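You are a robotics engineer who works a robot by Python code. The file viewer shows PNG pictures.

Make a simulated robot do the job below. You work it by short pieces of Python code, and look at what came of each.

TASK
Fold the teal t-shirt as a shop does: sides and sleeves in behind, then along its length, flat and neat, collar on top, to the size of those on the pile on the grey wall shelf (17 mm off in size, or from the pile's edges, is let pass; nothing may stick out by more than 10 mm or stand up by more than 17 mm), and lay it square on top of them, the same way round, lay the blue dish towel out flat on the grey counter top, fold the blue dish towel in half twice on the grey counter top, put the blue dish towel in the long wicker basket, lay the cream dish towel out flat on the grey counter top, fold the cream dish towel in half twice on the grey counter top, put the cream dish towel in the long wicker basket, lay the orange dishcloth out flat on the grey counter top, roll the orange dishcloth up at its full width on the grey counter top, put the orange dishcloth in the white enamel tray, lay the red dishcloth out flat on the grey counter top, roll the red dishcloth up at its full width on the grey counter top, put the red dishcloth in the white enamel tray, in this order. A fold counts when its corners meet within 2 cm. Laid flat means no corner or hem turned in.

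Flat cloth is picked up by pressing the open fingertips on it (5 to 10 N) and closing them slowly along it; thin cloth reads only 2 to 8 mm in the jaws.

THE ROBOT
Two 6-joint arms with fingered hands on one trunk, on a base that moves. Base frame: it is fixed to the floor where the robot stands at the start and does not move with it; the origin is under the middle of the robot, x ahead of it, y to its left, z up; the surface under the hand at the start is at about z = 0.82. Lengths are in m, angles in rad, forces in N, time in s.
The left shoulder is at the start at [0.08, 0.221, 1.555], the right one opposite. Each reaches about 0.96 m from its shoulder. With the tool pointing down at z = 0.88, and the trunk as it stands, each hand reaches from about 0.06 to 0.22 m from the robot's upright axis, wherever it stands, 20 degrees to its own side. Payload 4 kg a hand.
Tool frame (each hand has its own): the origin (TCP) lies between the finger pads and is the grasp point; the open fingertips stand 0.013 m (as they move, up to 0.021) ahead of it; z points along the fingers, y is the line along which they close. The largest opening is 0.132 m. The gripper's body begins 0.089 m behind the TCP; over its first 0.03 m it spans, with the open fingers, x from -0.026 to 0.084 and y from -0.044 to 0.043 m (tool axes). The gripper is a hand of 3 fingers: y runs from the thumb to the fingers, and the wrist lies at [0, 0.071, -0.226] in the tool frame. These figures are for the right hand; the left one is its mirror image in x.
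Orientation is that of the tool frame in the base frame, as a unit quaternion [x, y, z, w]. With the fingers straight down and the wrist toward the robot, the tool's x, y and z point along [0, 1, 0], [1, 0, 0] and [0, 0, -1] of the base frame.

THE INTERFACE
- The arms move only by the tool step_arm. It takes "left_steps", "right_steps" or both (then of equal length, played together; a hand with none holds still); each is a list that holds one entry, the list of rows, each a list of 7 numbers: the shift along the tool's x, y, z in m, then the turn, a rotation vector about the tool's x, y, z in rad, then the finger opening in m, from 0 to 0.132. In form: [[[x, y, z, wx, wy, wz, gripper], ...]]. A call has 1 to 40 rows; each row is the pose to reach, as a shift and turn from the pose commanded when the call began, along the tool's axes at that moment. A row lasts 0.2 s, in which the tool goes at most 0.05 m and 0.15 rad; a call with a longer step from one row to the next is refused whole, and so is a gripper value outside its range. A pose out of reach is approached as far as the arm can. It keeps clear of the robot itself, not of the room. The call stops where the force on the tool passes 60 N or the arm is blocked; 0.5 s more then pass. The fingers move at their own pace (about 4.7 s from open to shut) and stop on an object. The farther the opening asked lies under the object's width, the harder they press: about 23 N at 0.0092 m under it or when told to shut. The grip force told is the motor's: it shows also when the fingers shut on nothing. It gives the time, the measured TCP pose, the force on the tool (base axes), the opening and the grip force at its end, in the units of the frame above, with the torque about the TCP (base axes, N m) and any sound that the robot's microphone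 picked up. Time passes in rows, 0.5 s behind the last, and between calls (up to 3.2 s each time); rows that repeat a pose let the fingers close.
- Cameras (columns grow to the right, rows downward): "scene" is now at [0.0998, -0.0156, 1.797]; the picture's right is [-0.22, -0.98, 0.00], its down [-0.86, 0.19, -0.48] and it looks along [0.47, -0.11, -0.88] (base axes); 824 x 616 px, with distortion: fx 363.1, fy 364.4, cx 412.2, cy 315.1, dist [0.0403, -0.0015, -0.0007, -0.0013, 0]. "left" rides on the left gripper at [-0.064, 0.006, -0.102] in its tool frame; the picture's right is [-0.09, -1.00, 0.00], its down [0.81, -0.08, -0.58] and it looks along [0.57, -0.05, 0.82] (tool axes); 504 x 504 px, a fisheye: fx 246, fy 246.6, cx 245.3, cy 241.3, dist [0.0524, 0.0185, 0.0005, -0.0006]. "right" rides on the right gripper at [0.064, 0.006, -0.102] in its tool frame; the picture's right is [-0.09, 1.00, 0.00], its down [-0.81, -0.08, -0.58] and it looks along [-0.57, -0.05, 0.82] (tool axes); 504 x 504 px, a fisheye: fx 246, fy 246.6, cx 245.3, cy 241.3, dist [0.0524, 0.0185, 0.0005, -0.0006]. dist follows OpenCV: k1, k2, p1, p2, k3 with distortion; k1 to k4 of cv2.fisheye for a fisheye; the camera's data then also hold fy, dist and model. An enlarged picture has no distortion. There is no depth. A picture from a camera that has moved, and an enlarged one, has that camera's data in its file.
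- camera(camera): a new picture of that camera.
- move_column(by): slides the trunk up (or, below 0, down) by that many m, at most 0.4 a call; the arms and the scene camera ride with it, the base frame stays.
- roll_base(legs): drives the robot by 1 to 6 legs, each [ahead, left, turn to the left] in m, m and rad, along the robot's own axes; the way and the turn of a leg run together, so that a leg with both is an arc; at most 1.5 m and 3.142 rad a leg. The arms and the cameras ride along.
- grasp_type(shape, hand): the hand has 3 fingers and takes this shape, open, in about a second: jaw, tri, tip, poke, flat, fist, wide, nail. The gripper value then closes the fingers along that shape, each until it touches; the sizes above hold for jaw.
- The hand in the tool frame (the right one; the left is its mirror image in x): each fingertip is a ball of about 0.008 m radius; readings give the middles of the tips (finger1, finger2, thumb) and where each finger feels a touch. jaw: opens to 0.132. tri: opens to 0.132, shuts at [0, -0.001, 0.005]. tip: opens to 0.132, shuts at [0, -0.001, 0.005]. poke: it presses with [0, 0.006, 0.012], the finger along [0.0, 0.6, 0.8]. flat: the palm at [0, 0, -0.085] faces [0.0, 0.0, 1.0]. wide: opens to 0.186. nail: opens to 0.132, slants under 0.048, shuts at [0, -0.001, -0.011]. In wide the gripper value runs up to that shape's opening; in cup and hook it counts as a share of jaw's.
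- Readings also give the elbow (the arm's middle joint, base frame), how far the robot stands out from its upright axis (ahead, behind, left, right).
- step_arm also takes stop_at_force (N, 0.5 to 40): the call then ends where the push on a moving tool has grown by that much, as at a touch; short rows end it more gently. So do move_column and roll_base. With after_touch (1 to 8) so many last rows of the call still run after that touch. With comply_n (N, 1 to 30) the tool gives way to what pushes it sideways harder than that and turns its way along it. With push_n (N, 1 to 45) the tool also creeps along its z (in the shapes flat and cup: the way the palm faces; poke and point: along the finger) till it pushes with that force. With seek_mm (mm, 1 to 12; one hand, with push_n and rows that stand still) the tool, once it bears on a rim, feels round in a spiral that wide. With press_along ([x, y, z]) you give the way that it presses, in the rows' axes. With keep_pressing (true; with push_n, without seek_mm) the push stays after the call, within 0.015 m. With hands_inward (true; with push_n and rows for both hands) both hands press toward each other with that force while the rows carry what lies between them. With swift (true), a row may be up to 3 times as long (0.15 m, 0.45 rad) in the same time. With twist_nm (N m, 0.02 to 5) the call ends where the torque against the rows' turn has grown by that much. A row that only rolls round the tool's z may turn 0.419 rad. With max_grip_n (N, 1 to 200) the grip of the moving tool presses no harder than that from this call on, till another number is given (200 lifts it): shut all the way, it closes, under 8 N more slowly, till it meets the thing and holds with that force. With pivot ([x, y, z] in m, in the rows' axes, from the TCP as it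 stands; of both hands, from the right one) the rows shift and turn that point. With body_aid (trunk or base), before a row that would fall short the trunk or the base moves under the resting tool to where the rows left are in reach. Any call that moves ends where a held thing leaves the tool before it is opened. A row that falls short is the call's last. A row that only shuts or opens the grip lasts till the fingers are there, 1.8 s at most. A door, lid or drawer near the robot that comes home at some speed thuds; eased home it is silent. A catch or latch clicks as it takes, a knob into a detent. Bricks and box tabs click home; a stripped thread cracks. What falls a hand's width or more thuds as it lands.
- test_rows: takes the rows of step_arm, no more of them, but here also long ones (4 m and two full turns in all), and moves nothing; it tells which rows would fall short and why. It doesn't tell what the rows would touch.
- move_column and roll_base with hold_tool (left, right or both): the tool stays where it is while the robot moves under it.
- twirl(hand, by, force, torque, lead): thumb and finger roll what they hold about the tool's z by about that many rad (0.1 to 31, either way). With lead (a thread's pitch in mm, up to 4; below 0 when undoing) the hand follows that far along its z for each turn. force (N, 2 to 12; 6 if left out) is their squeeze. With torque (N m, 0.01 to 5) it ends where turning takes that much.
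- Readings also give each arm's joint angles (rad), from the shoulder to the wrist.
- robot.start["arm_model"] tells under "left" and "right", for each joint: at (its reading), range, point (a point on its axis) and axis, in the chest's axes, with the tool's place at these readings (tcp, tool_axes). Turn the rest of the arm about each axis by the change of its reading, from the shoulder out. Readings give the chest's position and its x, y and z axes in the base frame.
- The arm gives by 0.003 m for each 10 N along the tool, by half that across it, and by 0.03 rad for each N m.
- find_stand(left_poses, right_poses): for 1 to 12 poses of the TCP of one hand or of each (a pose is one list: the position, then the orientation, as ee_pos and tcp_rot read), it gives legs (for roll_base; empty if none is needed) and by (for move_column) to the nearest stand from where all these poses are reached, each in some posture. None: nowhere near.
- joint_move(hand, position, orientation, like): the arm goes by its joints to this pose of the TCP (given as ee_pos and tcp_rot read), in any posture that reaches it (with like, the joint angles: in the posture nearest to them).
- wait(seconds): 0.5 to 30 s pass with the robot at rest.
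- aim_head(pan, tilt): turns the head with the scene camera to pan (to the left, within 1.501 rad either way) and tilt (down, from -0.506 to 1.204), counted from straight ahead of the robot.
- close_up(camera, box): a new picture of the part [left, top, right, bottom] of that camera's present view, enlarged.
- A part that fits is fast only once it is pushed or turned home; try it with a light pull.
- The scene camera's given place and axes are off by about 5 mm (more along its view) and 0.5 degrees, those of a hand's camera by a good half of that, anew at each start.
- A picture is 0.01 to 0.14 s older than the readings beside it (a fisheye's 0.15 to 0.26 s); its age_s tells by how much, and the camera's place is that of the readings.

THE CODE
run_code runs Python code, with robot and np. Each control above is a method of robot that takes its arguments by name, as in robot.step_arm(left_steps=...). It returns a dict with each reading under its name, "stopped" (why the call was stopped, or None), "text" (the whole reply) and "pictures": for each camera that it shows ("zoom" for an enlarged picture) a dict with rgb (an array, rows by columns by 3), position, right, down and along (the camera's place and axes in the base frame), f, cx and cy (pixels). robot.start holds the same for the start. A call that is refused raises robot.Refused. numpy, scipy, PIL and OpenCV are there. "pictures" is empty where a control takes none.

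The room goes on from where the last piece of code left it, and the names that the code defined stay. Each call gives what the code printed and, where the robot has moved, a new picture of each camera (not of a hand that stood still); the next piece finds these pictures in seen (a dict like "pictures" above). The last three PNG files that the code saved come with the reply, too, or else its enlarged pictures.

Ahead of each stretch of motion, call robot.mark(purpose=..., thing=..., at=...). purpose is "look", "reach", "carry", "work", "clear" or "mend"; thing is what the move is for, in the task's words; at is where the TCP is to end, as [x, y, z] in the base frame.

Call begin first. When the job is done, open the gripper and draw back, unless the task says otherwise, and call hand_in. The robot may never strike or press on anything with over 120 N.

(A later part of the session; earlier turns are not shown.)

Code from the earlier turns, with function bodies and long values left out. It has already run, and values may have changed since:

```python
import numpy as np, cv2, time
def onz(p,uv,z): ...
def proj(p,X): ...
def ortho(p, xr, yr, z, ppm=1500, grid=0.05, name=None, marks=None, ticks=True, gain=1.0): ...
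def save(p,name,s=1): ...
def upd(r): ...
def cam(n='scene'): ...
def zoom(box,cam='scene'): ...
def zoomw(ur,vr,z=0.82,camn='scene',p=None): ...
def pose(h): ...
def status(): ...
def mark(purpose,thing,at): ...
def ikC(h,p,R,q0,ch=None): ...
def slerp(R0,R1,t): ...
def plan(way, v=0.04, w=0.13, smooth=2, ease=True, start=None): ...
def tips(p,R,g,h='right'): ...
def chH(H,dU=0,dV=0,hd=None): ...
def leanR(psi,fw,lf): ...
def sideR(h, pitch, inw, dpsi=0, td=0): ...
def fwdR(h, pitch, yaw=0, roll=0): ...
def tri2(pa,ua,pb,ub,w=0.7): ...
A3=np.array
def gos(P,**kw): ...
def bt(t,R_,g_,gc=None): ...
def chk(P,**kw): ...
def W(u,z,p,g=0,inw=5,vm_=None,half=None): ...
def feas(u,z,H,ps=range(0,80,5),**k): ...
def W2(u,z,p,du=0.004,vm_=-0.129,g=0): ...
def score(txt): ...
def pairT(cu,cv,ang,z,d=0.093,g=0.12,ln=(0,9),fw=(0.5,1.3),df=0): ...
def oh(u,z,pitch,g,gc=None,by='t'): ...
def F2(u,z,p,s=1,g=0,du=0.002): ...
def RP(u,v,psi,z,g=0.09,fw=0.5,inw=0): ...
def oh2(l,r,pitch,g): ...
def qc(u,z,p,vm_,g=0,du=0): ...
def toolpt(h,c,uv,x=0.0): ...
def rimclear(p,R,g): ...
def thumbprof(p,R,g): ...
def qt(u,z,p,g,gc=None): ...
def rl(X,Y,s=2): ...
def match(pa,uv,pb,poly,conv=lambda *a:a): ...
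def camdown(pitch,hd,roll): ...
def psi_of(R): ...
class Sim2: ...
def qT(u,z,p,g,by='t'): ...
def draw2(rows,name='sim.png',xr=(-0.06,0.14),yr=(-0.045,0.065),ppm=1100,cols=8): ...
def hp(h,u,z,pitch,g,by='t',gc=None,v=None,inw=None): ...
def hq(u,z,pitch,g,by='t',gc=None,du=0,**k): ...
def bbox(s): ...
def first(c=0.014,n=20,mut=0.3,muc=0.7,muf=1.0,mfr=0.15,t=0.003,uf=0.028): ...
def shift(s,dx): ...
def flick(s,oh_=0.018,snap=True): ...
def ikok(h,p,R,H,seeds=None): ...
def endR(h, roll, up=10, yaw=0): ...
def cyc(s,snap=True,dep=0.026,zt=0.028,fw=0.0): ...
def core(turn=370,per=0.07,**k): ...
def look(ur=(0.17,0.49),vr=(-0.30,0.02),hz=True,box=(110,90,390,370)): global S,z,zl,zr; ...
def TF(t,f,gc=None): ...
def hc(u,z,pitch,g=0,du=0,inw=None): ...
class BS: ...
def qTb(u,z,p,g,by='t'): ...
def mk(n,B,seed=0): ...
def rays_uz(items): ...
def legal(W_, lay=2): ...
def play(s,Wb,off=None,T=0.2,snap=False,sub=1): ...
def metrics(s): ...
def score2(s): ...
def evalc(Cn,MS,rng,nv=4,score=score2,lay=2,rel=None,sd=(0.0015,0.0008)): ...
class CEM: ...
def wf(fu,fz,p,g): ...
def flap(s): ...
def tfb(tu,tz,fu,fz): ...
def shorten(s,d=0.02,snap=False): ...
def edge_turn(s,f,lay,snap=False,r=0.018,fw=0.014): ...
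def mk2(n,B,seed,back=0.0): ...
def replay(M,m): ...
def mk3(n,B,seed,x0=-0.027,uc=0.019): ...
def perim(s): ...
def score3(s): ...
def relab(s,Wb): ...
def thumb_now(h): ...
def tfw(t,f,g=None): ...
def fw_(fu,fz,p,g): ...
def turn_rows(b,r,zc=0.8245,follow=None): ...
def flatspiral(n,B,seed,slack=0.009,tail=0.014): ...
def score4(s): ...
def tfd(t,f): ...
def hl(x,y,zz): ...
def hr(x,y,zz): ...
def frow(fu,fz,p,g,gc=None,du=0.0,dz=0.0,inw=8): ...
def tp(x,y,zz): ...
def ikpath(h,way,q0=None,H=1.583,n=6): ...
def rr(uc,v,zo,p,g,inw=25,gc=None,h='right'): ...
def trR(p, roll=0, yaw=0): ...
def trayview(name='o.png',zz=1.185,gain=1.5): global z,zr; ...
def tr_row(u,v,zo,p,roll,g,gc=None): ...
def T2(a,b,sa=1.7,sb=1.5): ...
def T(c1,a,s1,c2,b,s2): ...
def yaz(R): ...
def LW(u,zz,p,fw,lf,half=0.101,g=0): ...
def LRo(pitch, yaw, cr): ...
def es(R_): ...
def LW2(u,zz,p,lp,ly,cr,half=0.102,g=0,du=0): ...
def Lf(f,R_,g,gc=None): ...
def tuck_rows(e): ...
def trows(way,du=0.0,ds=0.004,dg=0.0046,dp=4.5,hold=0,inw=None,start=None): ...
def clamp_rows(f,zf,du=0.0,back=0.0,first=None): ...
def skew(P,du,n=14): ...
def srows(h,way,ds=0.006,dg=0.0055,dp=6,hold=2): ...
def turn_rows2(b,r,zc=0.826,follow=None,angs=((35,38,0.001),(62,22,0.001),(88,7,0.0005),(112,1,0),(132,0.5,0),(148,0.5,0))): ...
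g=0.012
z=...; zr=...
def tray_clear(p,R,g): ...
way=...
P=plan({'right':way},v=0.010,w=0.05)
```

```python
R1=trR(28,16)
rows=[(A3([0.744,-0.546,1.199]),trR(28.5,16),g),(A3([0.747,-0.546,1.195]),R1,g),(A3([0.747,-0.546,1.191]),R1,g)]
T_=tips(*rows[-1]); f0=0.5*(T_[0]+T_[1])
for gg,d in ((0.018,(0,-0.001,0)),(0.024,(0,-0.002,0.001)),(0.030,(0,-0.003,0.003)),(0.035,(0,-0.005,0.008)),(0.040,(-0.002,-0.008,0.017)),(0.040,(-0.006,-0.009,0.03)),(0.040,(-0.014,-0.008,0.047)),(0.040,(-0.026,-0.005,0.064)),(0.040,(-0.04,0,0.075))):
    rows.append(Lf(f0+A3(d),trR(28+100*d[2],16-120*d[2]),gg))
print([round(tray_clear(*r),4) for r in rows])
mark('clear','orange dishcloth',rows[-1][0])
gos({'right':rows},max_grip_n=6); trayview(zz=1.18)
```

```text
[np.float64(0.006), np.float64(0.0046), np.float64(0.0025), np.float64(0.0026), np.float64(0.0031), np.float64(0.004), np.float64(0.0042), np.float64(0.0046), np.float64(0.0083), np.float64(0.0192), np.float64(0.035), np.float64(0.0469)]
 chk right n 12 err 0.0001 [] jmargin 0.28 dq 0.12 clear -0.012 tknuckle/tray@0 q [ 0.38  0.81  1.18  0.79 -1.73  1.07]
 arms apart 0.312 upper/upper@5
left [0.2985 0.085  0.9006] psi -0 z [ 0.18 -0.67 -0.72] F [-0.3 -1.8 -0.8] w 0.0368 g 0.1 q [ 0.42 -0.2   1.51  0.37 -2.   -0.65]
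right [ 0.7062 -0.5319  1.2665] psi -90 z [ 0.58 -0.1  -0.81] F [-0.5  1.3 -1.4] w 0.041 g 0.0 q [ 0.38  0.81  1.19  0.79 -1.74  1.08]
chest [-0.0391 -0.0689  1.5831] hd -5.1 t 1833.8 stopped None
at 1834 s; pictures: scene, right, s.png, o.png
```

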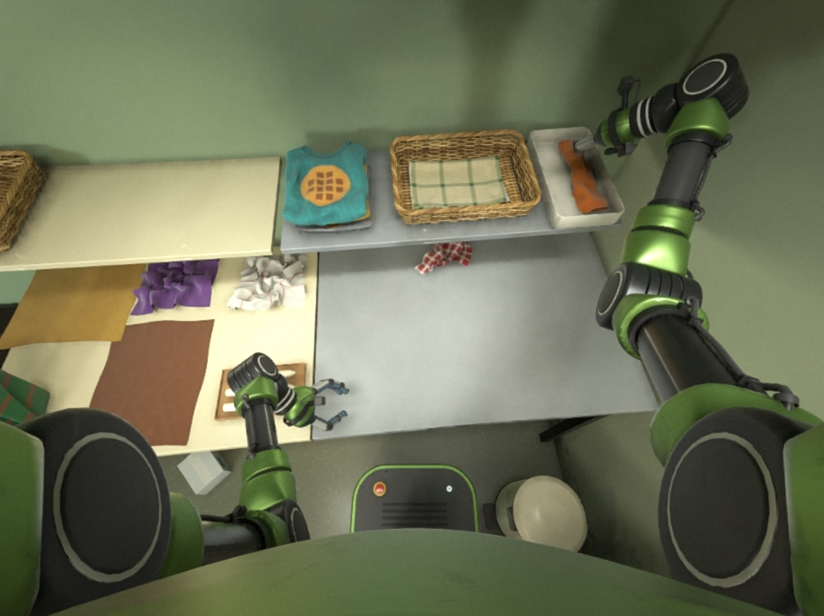

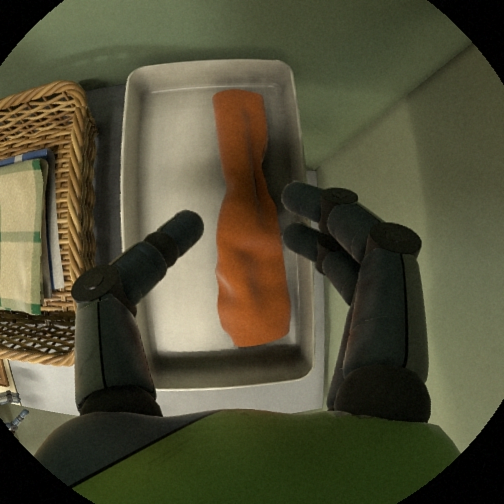

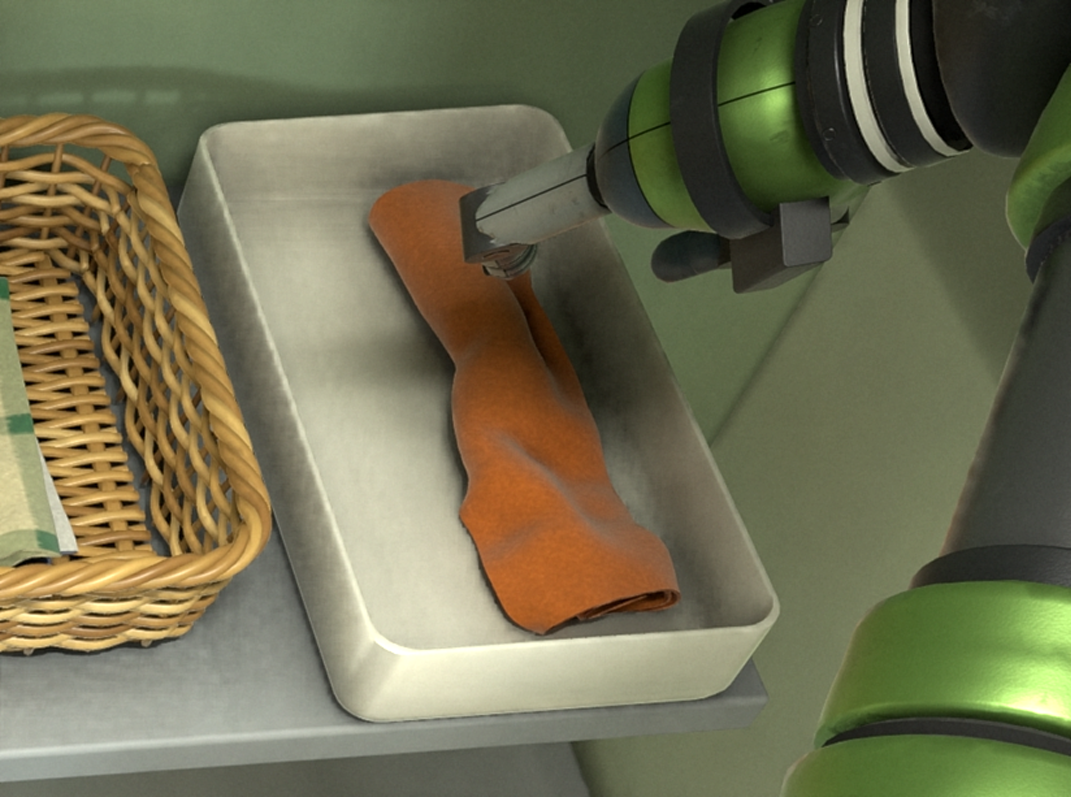

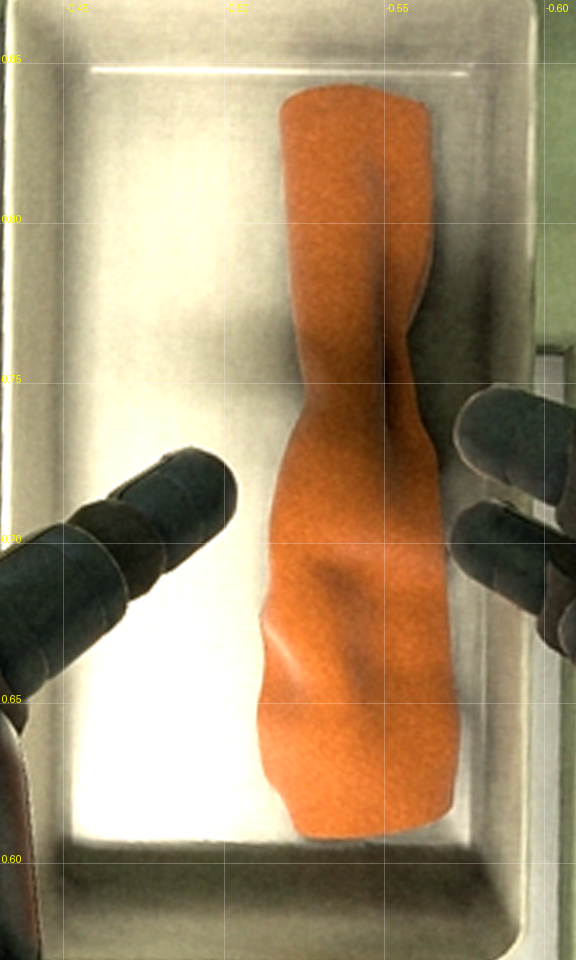

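```python
z=zoom([572,188,618,222],'scene'); save(np.clip(z['rgb'].astype(float)*1.4,0,255).astype(np.uint8),'s.png',1.4)
z=zoom([408,228,484,284],'scene'); save(z['rgb'],'red.png',1.4)
zl=zoom([0,20,80,120],'left'); save(zl['rgb'],'l.png',1.6)
```

```text
at 1834 s; pictures: s.png, red.png, l.png
```

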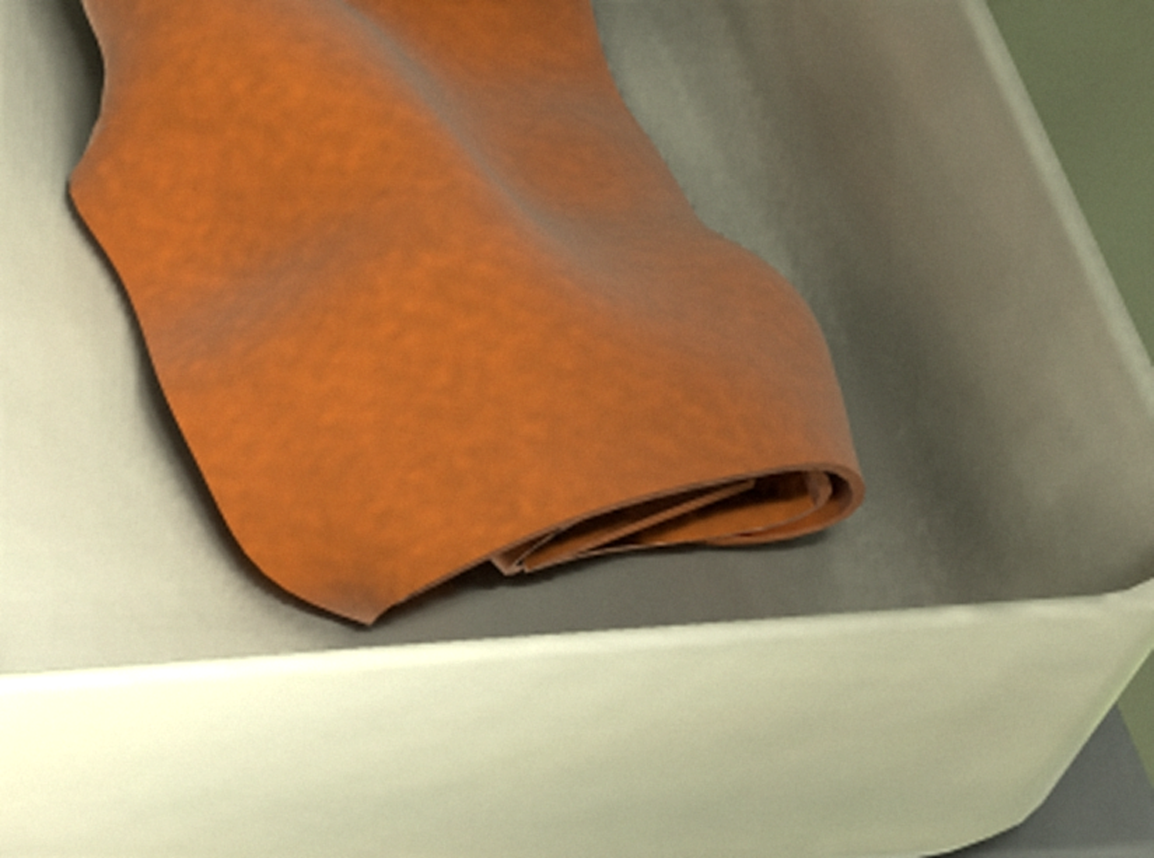

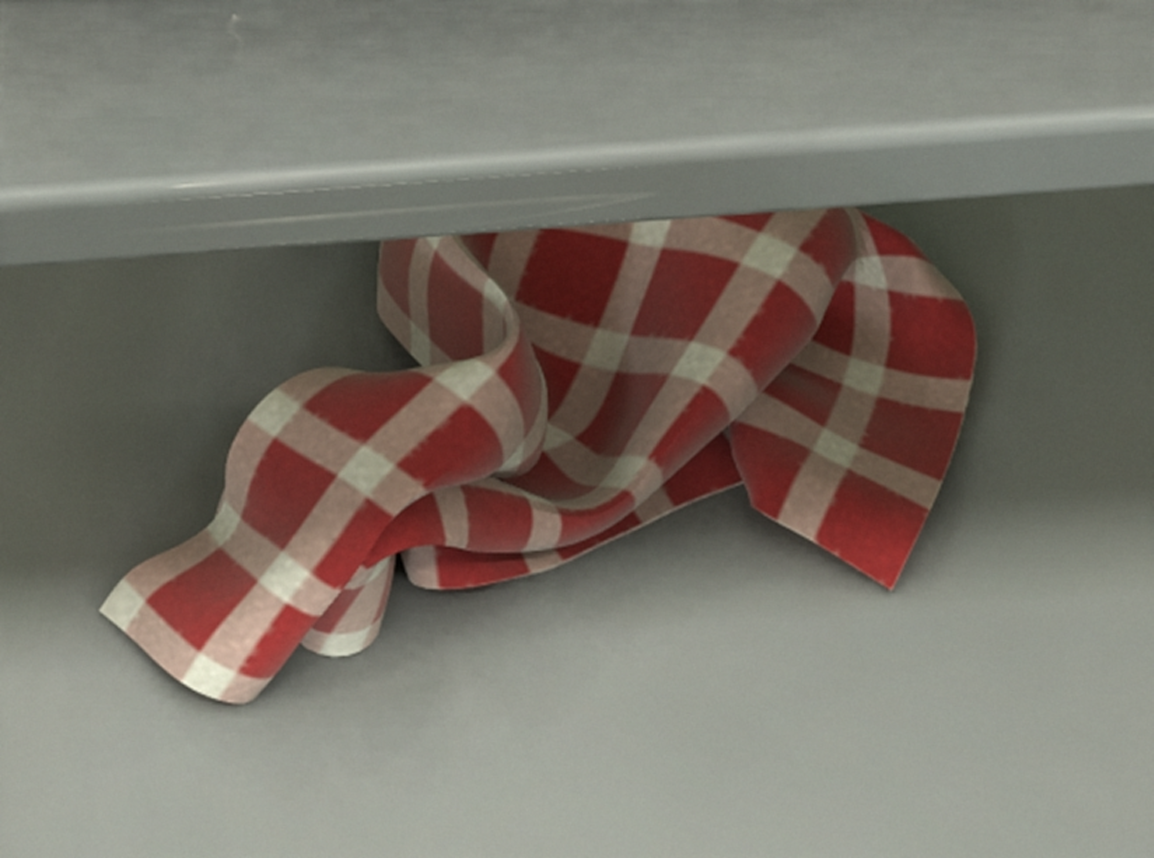

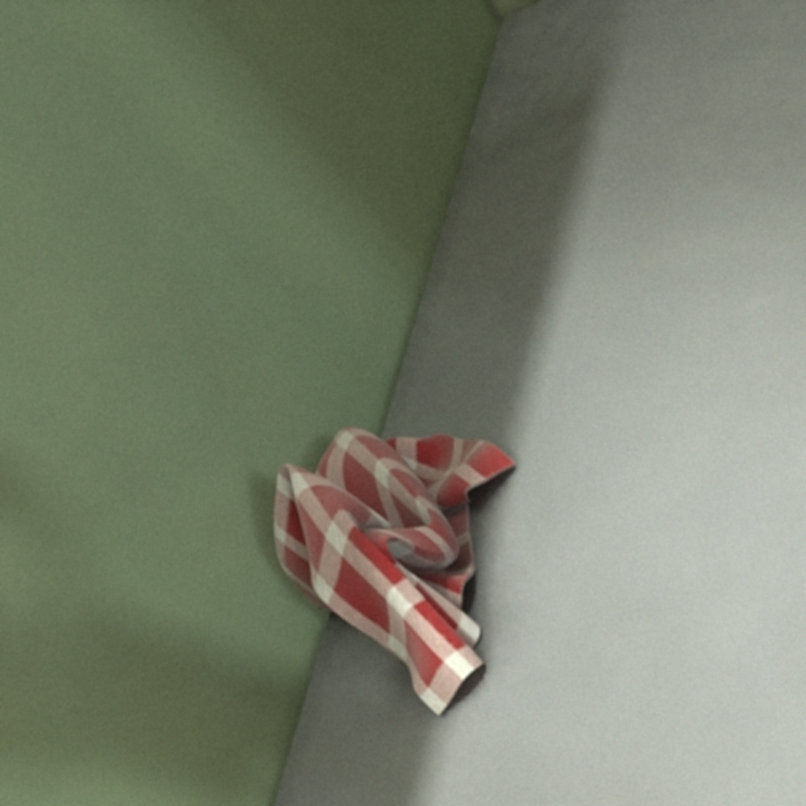

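```python
pl,Rl=pose('left'); RL=fwdR('left',52,30)
wr=[((0.64,-0.51,1.31),trR(48,3),0.04),((0.52,-0.45,1.31),fwdR('right',60,8),0.035),((0.44,-0.37,1.25),fwdR('right',68,20),0.031),((0.42,-0.33,1.20),fwdR('right',70,27),0.027)]
wl=[((0.33,0.075,0.912),slerp(Rl,RL,0.2),0.037),((0.40,0.05,0.925),slerp(Rl,RL,0.55),0.037),((0.47,0.015,0.925),slerp(Rl,RL,0.85),0.037),((0.52,-0.015,0.92),RL,0.037)]
P=plan({'left':wl,'right':wr},v=0.024,w=0.12)
n=len(P['right']); P['right']=[(p,R,0.04 if i<n*0.3 else 0.035 if i<n*0.5 else 0.031 if i<n*0.7 else 0.027) for i,(p,R,_) in enumerate(P['right'])]
print(chk(P))
for H in (1.45,1.42,1.39,1.36):
    q=np.array([-0.2,0.3,0,1.0,1.0,-1.2,0.5])
    for _ in range(3): r=ikC('left',A3([0.735,-0.16,0.836]),fwdR('left',46,36),q,chH(H)); q=r[0]
    print(H,round(r[1],4),np.round(q,2))
```

```text
chk left n 20 err 0.0001 [] jmargin 0.01 dq 0.08 clear 0.075 tknuckle/counter@0 q [ 0.06 -0.01  1.24  1.16 -1.19  0.27]
 chk right n 20 err 0.0001 [] jmargin 0.08 dq 0.13 clear 0.058 tknuckle/tray@0 q [ 0.58 -0.16  2.05  1.4  -1.93  0.47]
 arms apart 0.304 upper/upper@19

1.45 0.05 [-0.17  0.83  0.    0.2   1.19 -0.99  0.23]
1.42 0.0267 [-0.17  0.94  0.    0.04  1.21 -0.99  0.18]
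1.39 0.0064 [-0.17  0.82  0.    0.36  1.11 -1.09  0.38]
1.36 0.0 [-0.17  0.77  0.    0.54  1.06 -1.15  0.5 ]
at 1834 s; pictures: none, as the robot has not moved
```

```python
mark('reach','red dishcloth',(0.735,-0.16,0.836))
if gos(P):
    upd(robot.move_column(by=-0.235,hold_tool='left')); status()
    c=cam('scene'); z=zoomw((0.66,0.88),(-0.38,-0.10)); save(z['rgb'],'s.png',1.5)
    zl=zoom([170,40,370,200],'left'); save(zl['rgb'],'l.png',1.8)
```

```text
chk left n 20 err 0.0001 [] jmargin 0.01 dq 0.08 clear 0.075 tknuckle/counter@0 q [ 0.06 -0.01  1.24  1.16 -1.19  0.27]
 chk right n 20 err 0.0001 [] jmargin 0.08 dq 0.13 clear 0.058 tknuckle/tray@0 q [ 0.58 -0.16  2.05  1.4  -1.93  0.47]
 arms apart 0.304 upper/upper@19
left [ 0.5212 -0.0137  0.9198] psi 60 z [ 0.68 -0.39 -0.62] F [-0.8 -1.5 -0.2] w 0.0368 g 0.0 q [ 0.06 -0.01  1.25  1.16 -1.19  0.28]
right [ 0.4199 -0.3298  1.2009] psi -63 z [ 0.84  0.42 -0.34] F [-0.   1.3  0.5] w 0.027 g 0.1 q [ 0.58 -0.17  2.06  1.4  -1.93  0.48]
chest [-0.04   -0.0682  1.5831] hd -5.1 t 1839.1 stopped None
left [ 0.521  -0.0142  0.9207] psi 60 z [ 0.68 -0.39 -0.62] F [-0.8 -1.9 -0.5] w 0.0368 g 0.1 q [ 0.06 -0.07  2.01  1.03 -1.53  0.91]
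right [ 0.4204 -0.3296  0.9663] psi -63 z [ 0.84  0.42 -0.34] F [-0.2  0.9  0.6] w 0.027 g 0.1 q [ 0.58 -0.17  2.06  1.4  -1.93  0.48]
chest [-0.0403 -0.0681  1.3486] hd -5.1 t 1843.1 stopped None
at 1843 s; pictures: scene, right, left, s.png, l.png
```

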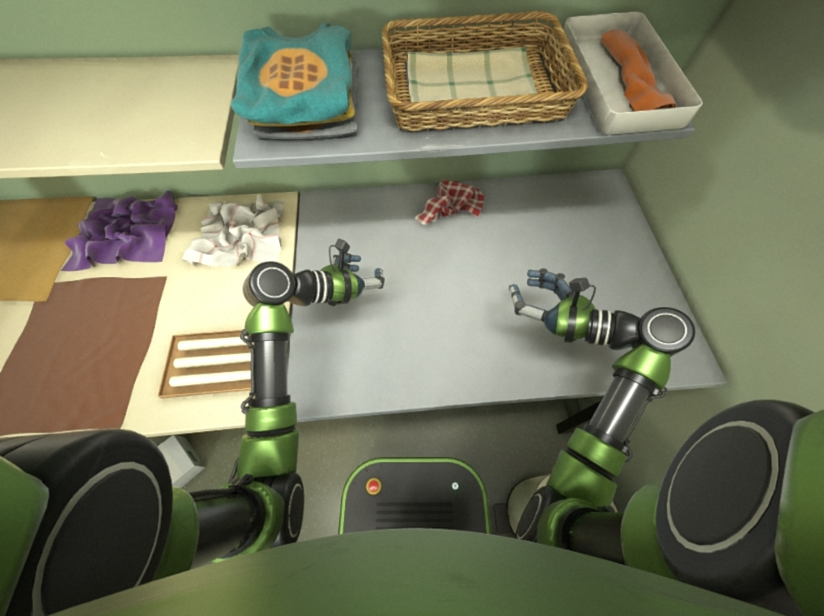

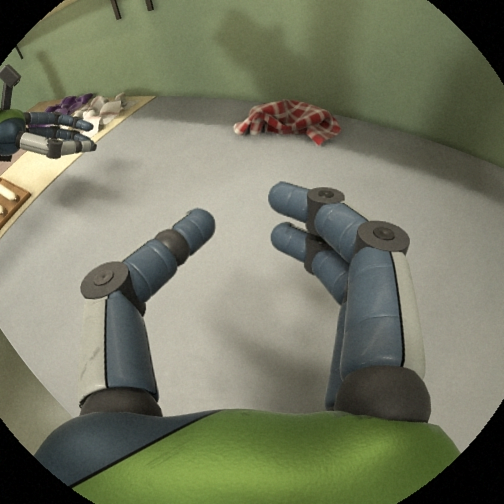

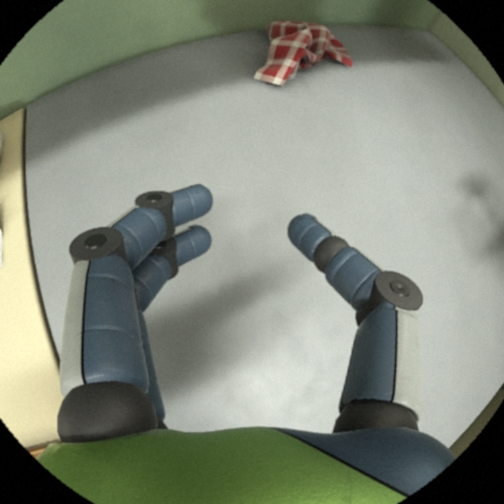

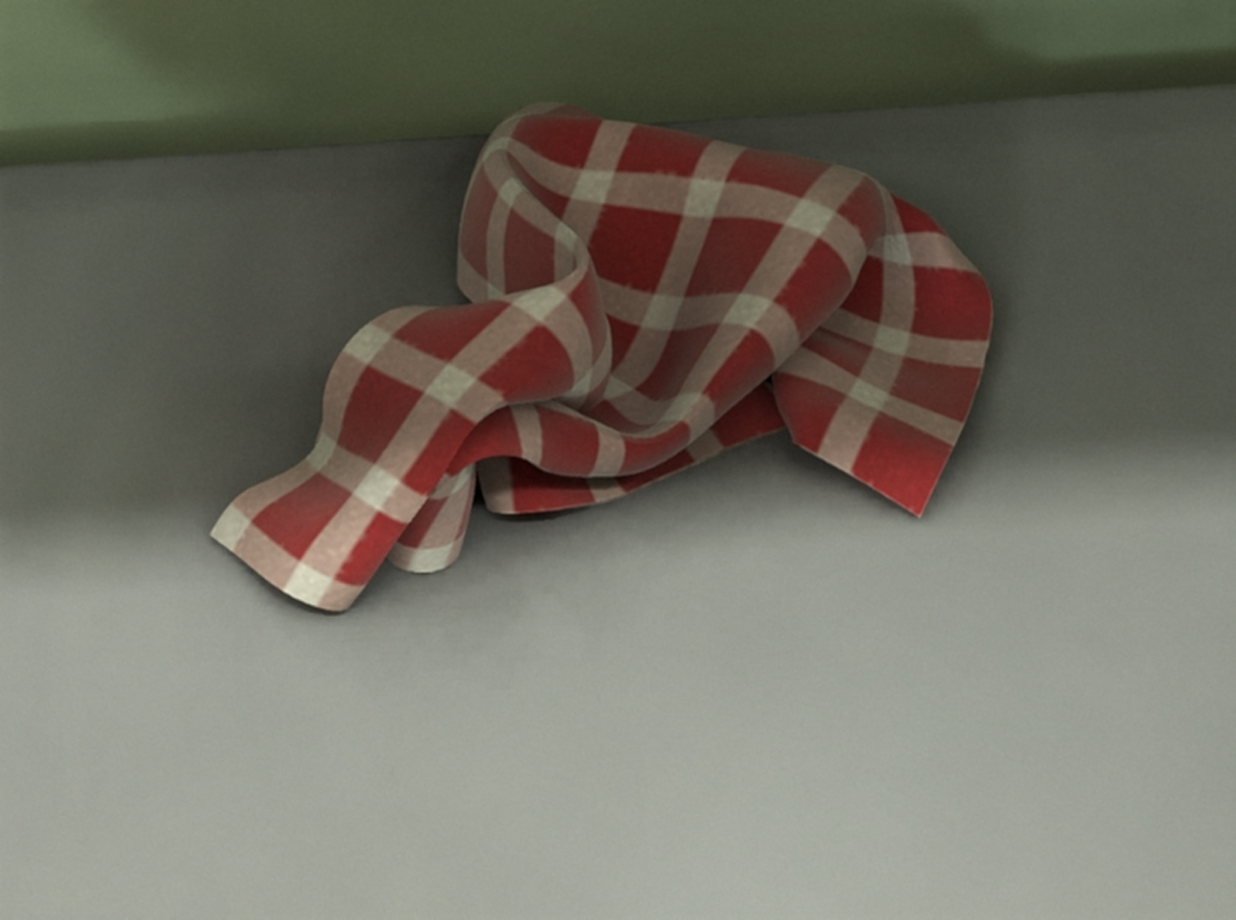

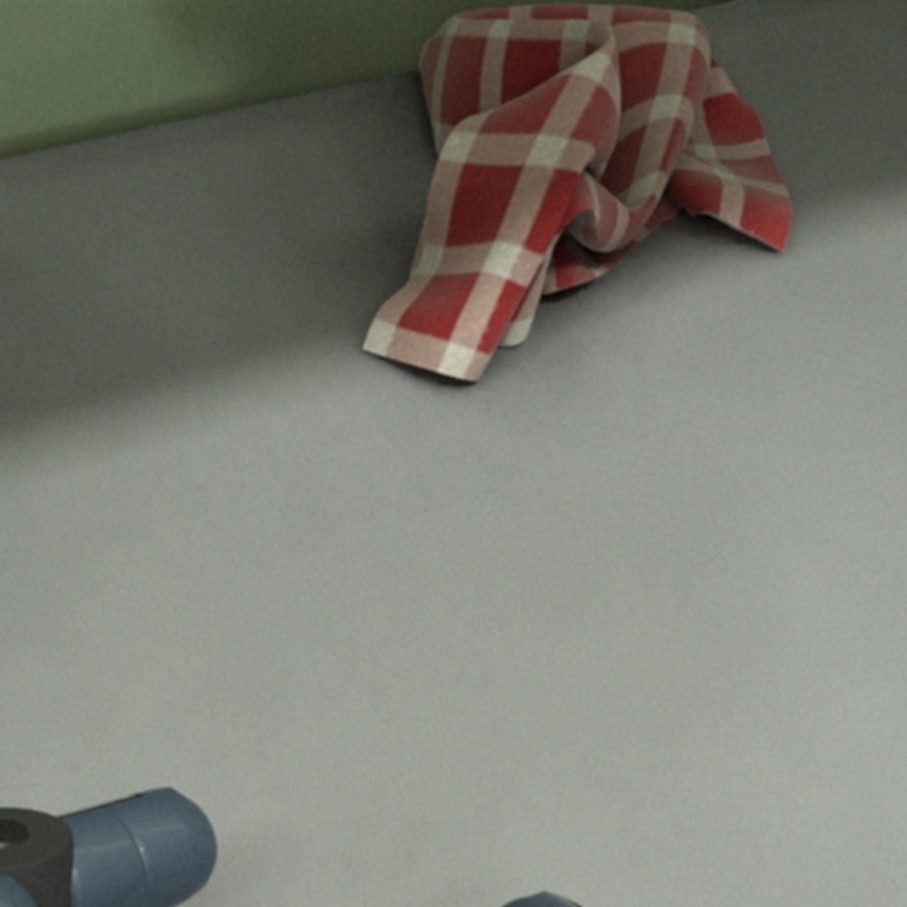

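```python
z=zoom([408,190,458,232],'scene'); save(z['rgb'],'s.png',1.3)
zl=zoom([240,40,310,100],'left'); save(zl['rgb'],'l.png',1.8)
zr=zoom([222,95,292,150],'right'); save(zr['rgb'],'r.png',1.8)
```

```text
at 1843 s; pictures: s.png, l.png, r.png
```

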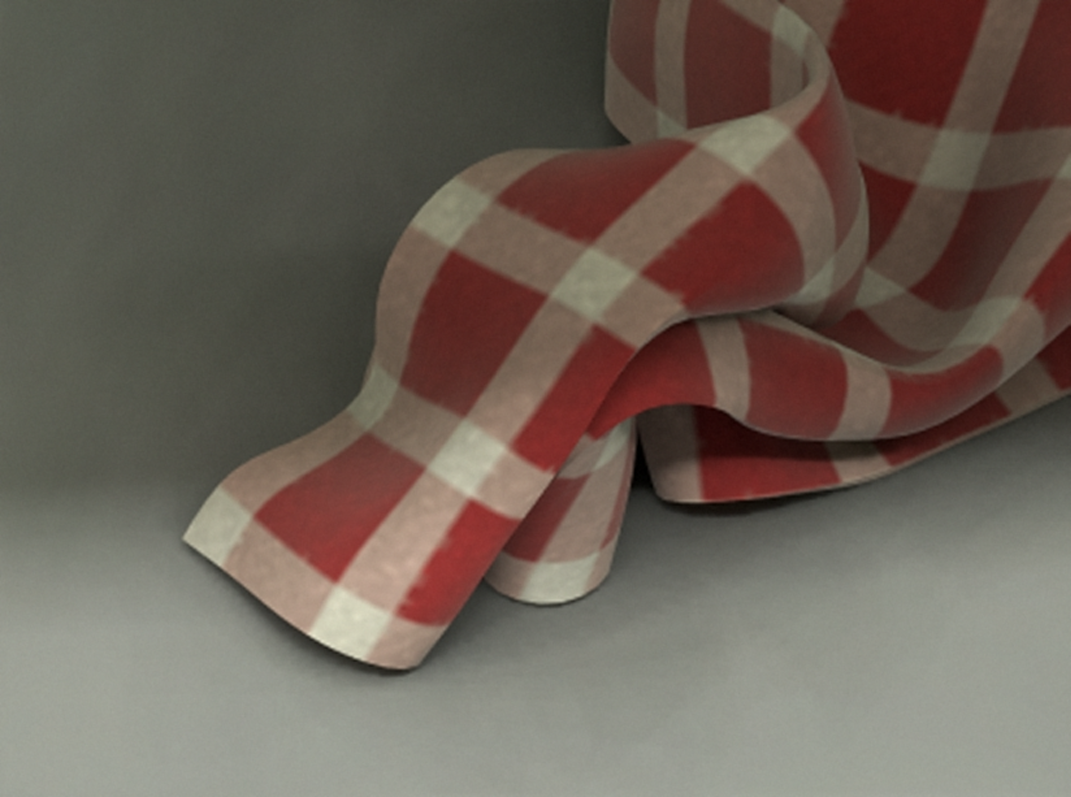

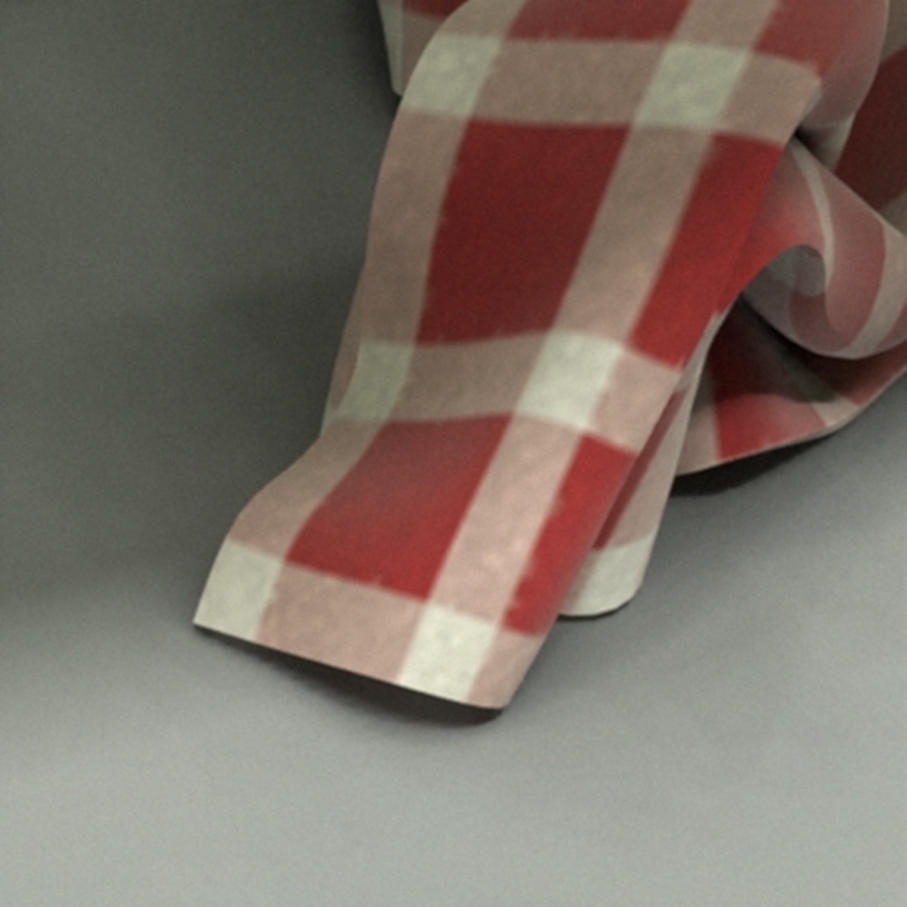

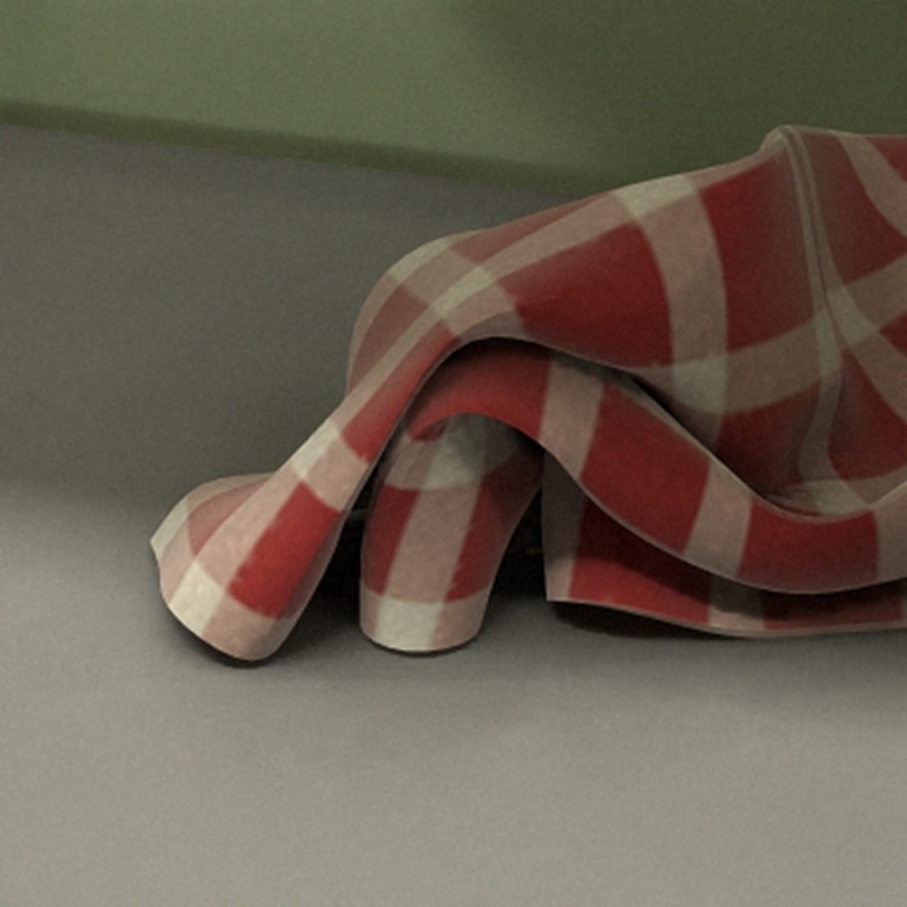

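```python
import inspect
status()
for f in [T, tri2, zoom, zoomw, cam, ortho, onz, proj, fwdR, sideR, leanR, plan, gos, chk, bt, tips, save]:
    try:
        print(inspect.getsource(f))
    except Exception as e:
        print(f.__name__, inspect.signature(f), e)
```

```text
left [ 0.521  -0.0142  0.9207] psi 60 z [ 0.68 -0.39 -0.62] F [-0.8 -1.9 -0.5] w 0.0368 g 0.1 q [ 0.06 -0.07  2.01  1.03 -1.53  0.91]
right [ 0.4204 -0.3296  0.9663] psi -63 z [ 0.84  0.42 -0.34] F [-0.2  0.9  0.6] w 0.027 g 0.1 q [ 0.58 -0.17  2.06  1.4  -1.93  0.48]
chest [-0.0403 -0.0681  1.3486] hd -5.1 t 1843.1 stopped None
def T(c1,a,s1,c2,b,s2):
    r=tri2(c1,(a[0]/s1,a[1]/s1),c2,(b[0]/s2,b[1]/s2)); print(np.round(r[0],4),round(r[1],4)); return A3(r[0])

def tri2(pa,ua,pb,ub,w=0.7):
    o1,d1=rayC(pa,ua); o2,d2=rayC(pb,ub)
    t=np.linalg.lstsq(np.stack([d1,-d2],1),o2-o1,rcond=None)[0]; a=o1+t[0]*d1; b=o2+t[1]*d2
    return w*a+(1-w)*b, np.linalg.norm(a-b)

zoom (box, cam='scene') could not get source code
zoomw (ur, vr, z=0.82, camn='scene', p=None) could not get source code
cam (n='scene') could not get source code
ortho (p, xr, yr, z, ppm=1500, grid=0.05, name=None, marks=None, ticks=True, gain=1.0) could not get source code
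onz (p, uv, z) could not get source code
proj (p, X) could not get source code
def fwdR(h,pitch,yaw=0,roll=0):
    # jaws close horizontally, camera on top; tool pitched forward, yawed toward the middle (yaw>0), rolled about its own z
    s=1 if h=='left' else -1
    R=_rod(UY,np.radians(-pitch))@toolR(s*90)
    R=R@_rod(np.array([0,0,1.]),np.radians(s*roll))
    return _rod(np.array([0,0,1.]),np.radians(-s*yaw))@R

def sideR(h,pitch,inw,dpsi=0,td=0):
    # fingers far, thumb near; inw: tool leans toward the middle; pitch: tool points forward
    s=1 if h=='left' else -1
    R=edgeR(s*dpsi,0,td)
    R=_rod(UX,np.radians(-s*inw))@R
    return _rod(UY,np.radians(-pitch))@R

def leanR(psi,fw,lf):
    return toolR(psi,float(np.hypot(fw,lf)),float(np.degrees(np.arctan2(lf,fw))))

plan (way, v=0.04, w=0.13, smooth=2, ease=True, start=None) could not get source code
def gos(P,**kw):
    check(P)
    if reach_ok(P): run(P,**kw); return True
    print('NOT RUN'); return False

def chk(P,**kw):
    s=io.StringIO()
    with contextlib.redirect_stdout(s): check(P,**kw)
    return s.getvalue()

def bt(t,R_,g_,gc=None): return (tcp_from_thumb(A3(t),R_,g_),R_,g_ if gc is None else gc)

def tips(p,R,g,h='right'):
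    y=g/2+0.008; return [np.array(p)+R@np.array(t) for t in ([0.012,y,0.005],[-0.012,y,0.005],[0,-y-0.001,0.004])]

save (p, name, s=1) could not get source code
at 1843 s; pictures: none, as the robot has not moved
```

```python
a=T(zl,(195,622),1.8,z,(184,540),1.3)
b=T(zr,(150,543),1.8,z,(184,540),1.3)
c_=T(zl,(195,622),1.8,zr,(150,543),1.8)
T(zl,(400,683),1.8,z,(310,636),1.3); T(zr,(168,606),1.8,z,(310,636),1.3); T(zl,(400,683),1.8,zr,(168,606),1.8)
T(zl,(503,708),1.8,z,(415,667),1.3)
save(z,'a.png',1.3); save(zl,'b.png',1.8); save(zr,'c.png',1.8)
```

```text
[ 0.7393 -0.1438  0.8226] 0.0058
[ 0.7418 -0.1409  0.8195] 0.0064
[ 0.7361 -0.1433  0.8225] 0.0016
[ 0.715  -0.159   0.8282] 0.0058
[ 0.718  -0.1566  0.8248] 0.0061
[ 0.7128 -0.1587  0.8275] 0.0013
[ 0.7123 -0.1735  0.8231] 0.0059
at 1843 s; pictures: a.png, b.png, c.png
```

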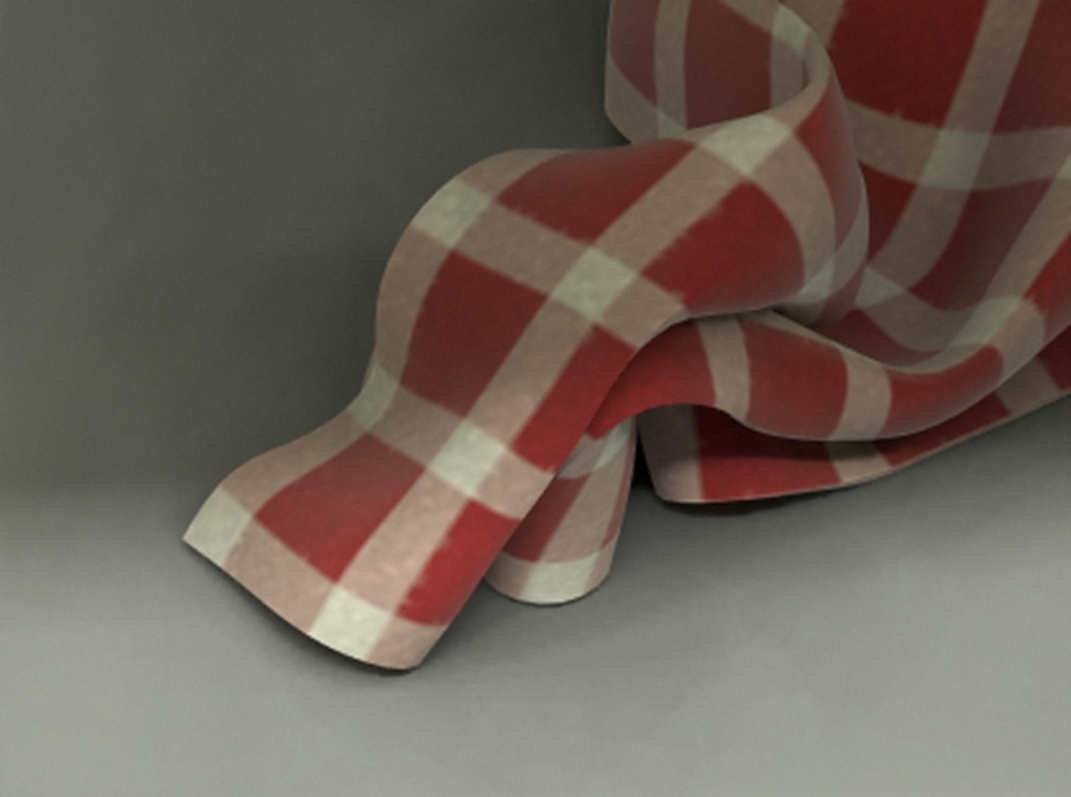

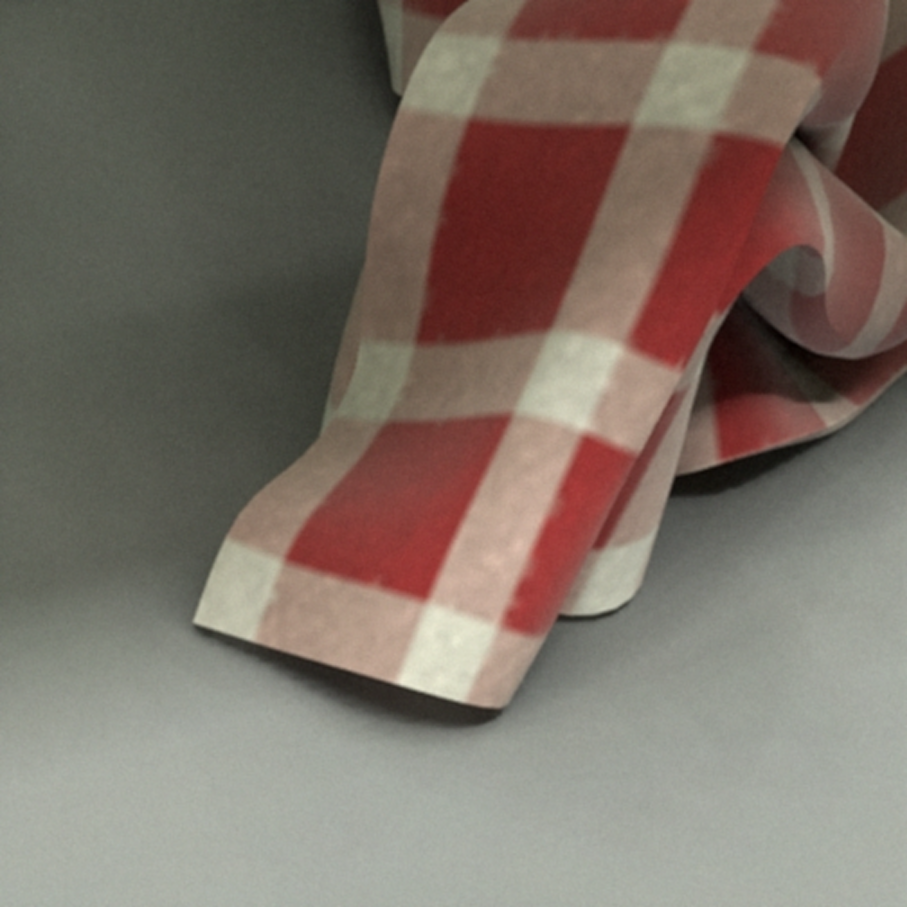

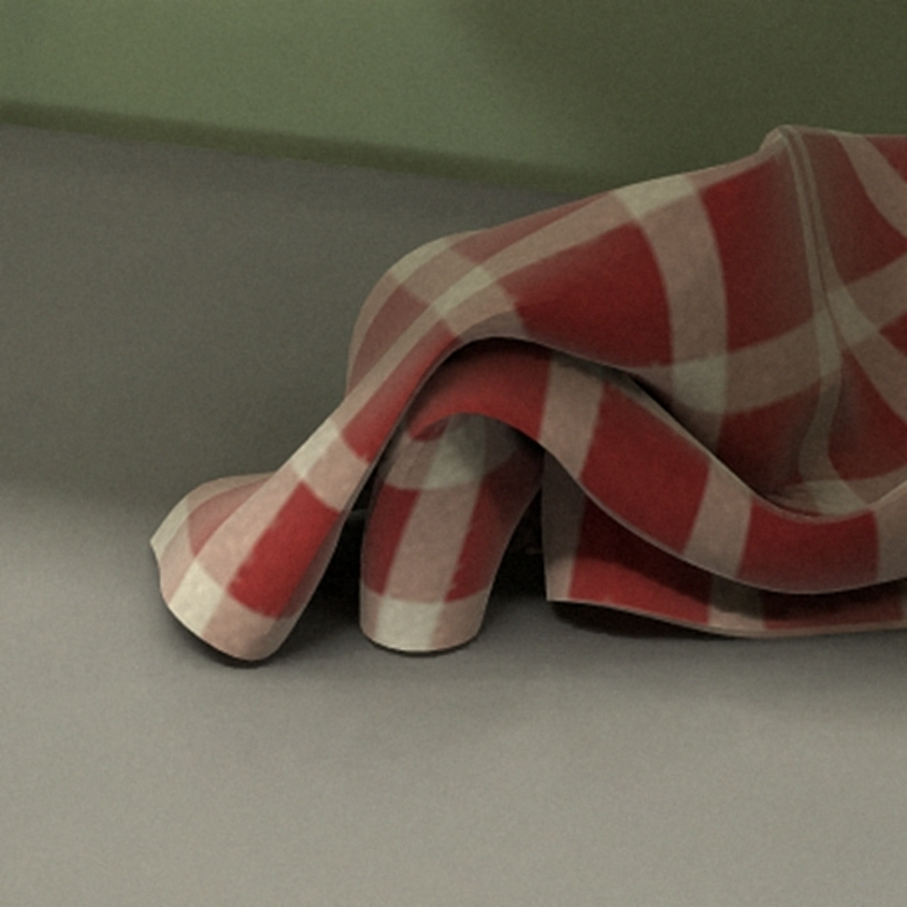

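```python
s_=cam('scene'); save(s_,'a.png',1.2)
z2=zoomw((0.68,0.88),(-0.38,-0.11),0.83,'scene'); save(z2,'b.png',1.4)
z3=zoomw((0.68,0.88),(-0.38,-0.11),0.83,'right'); save(z3,'c.png',2.0)
```

```text
at 1843 s; pictures: a.png, b.png, c.png
```

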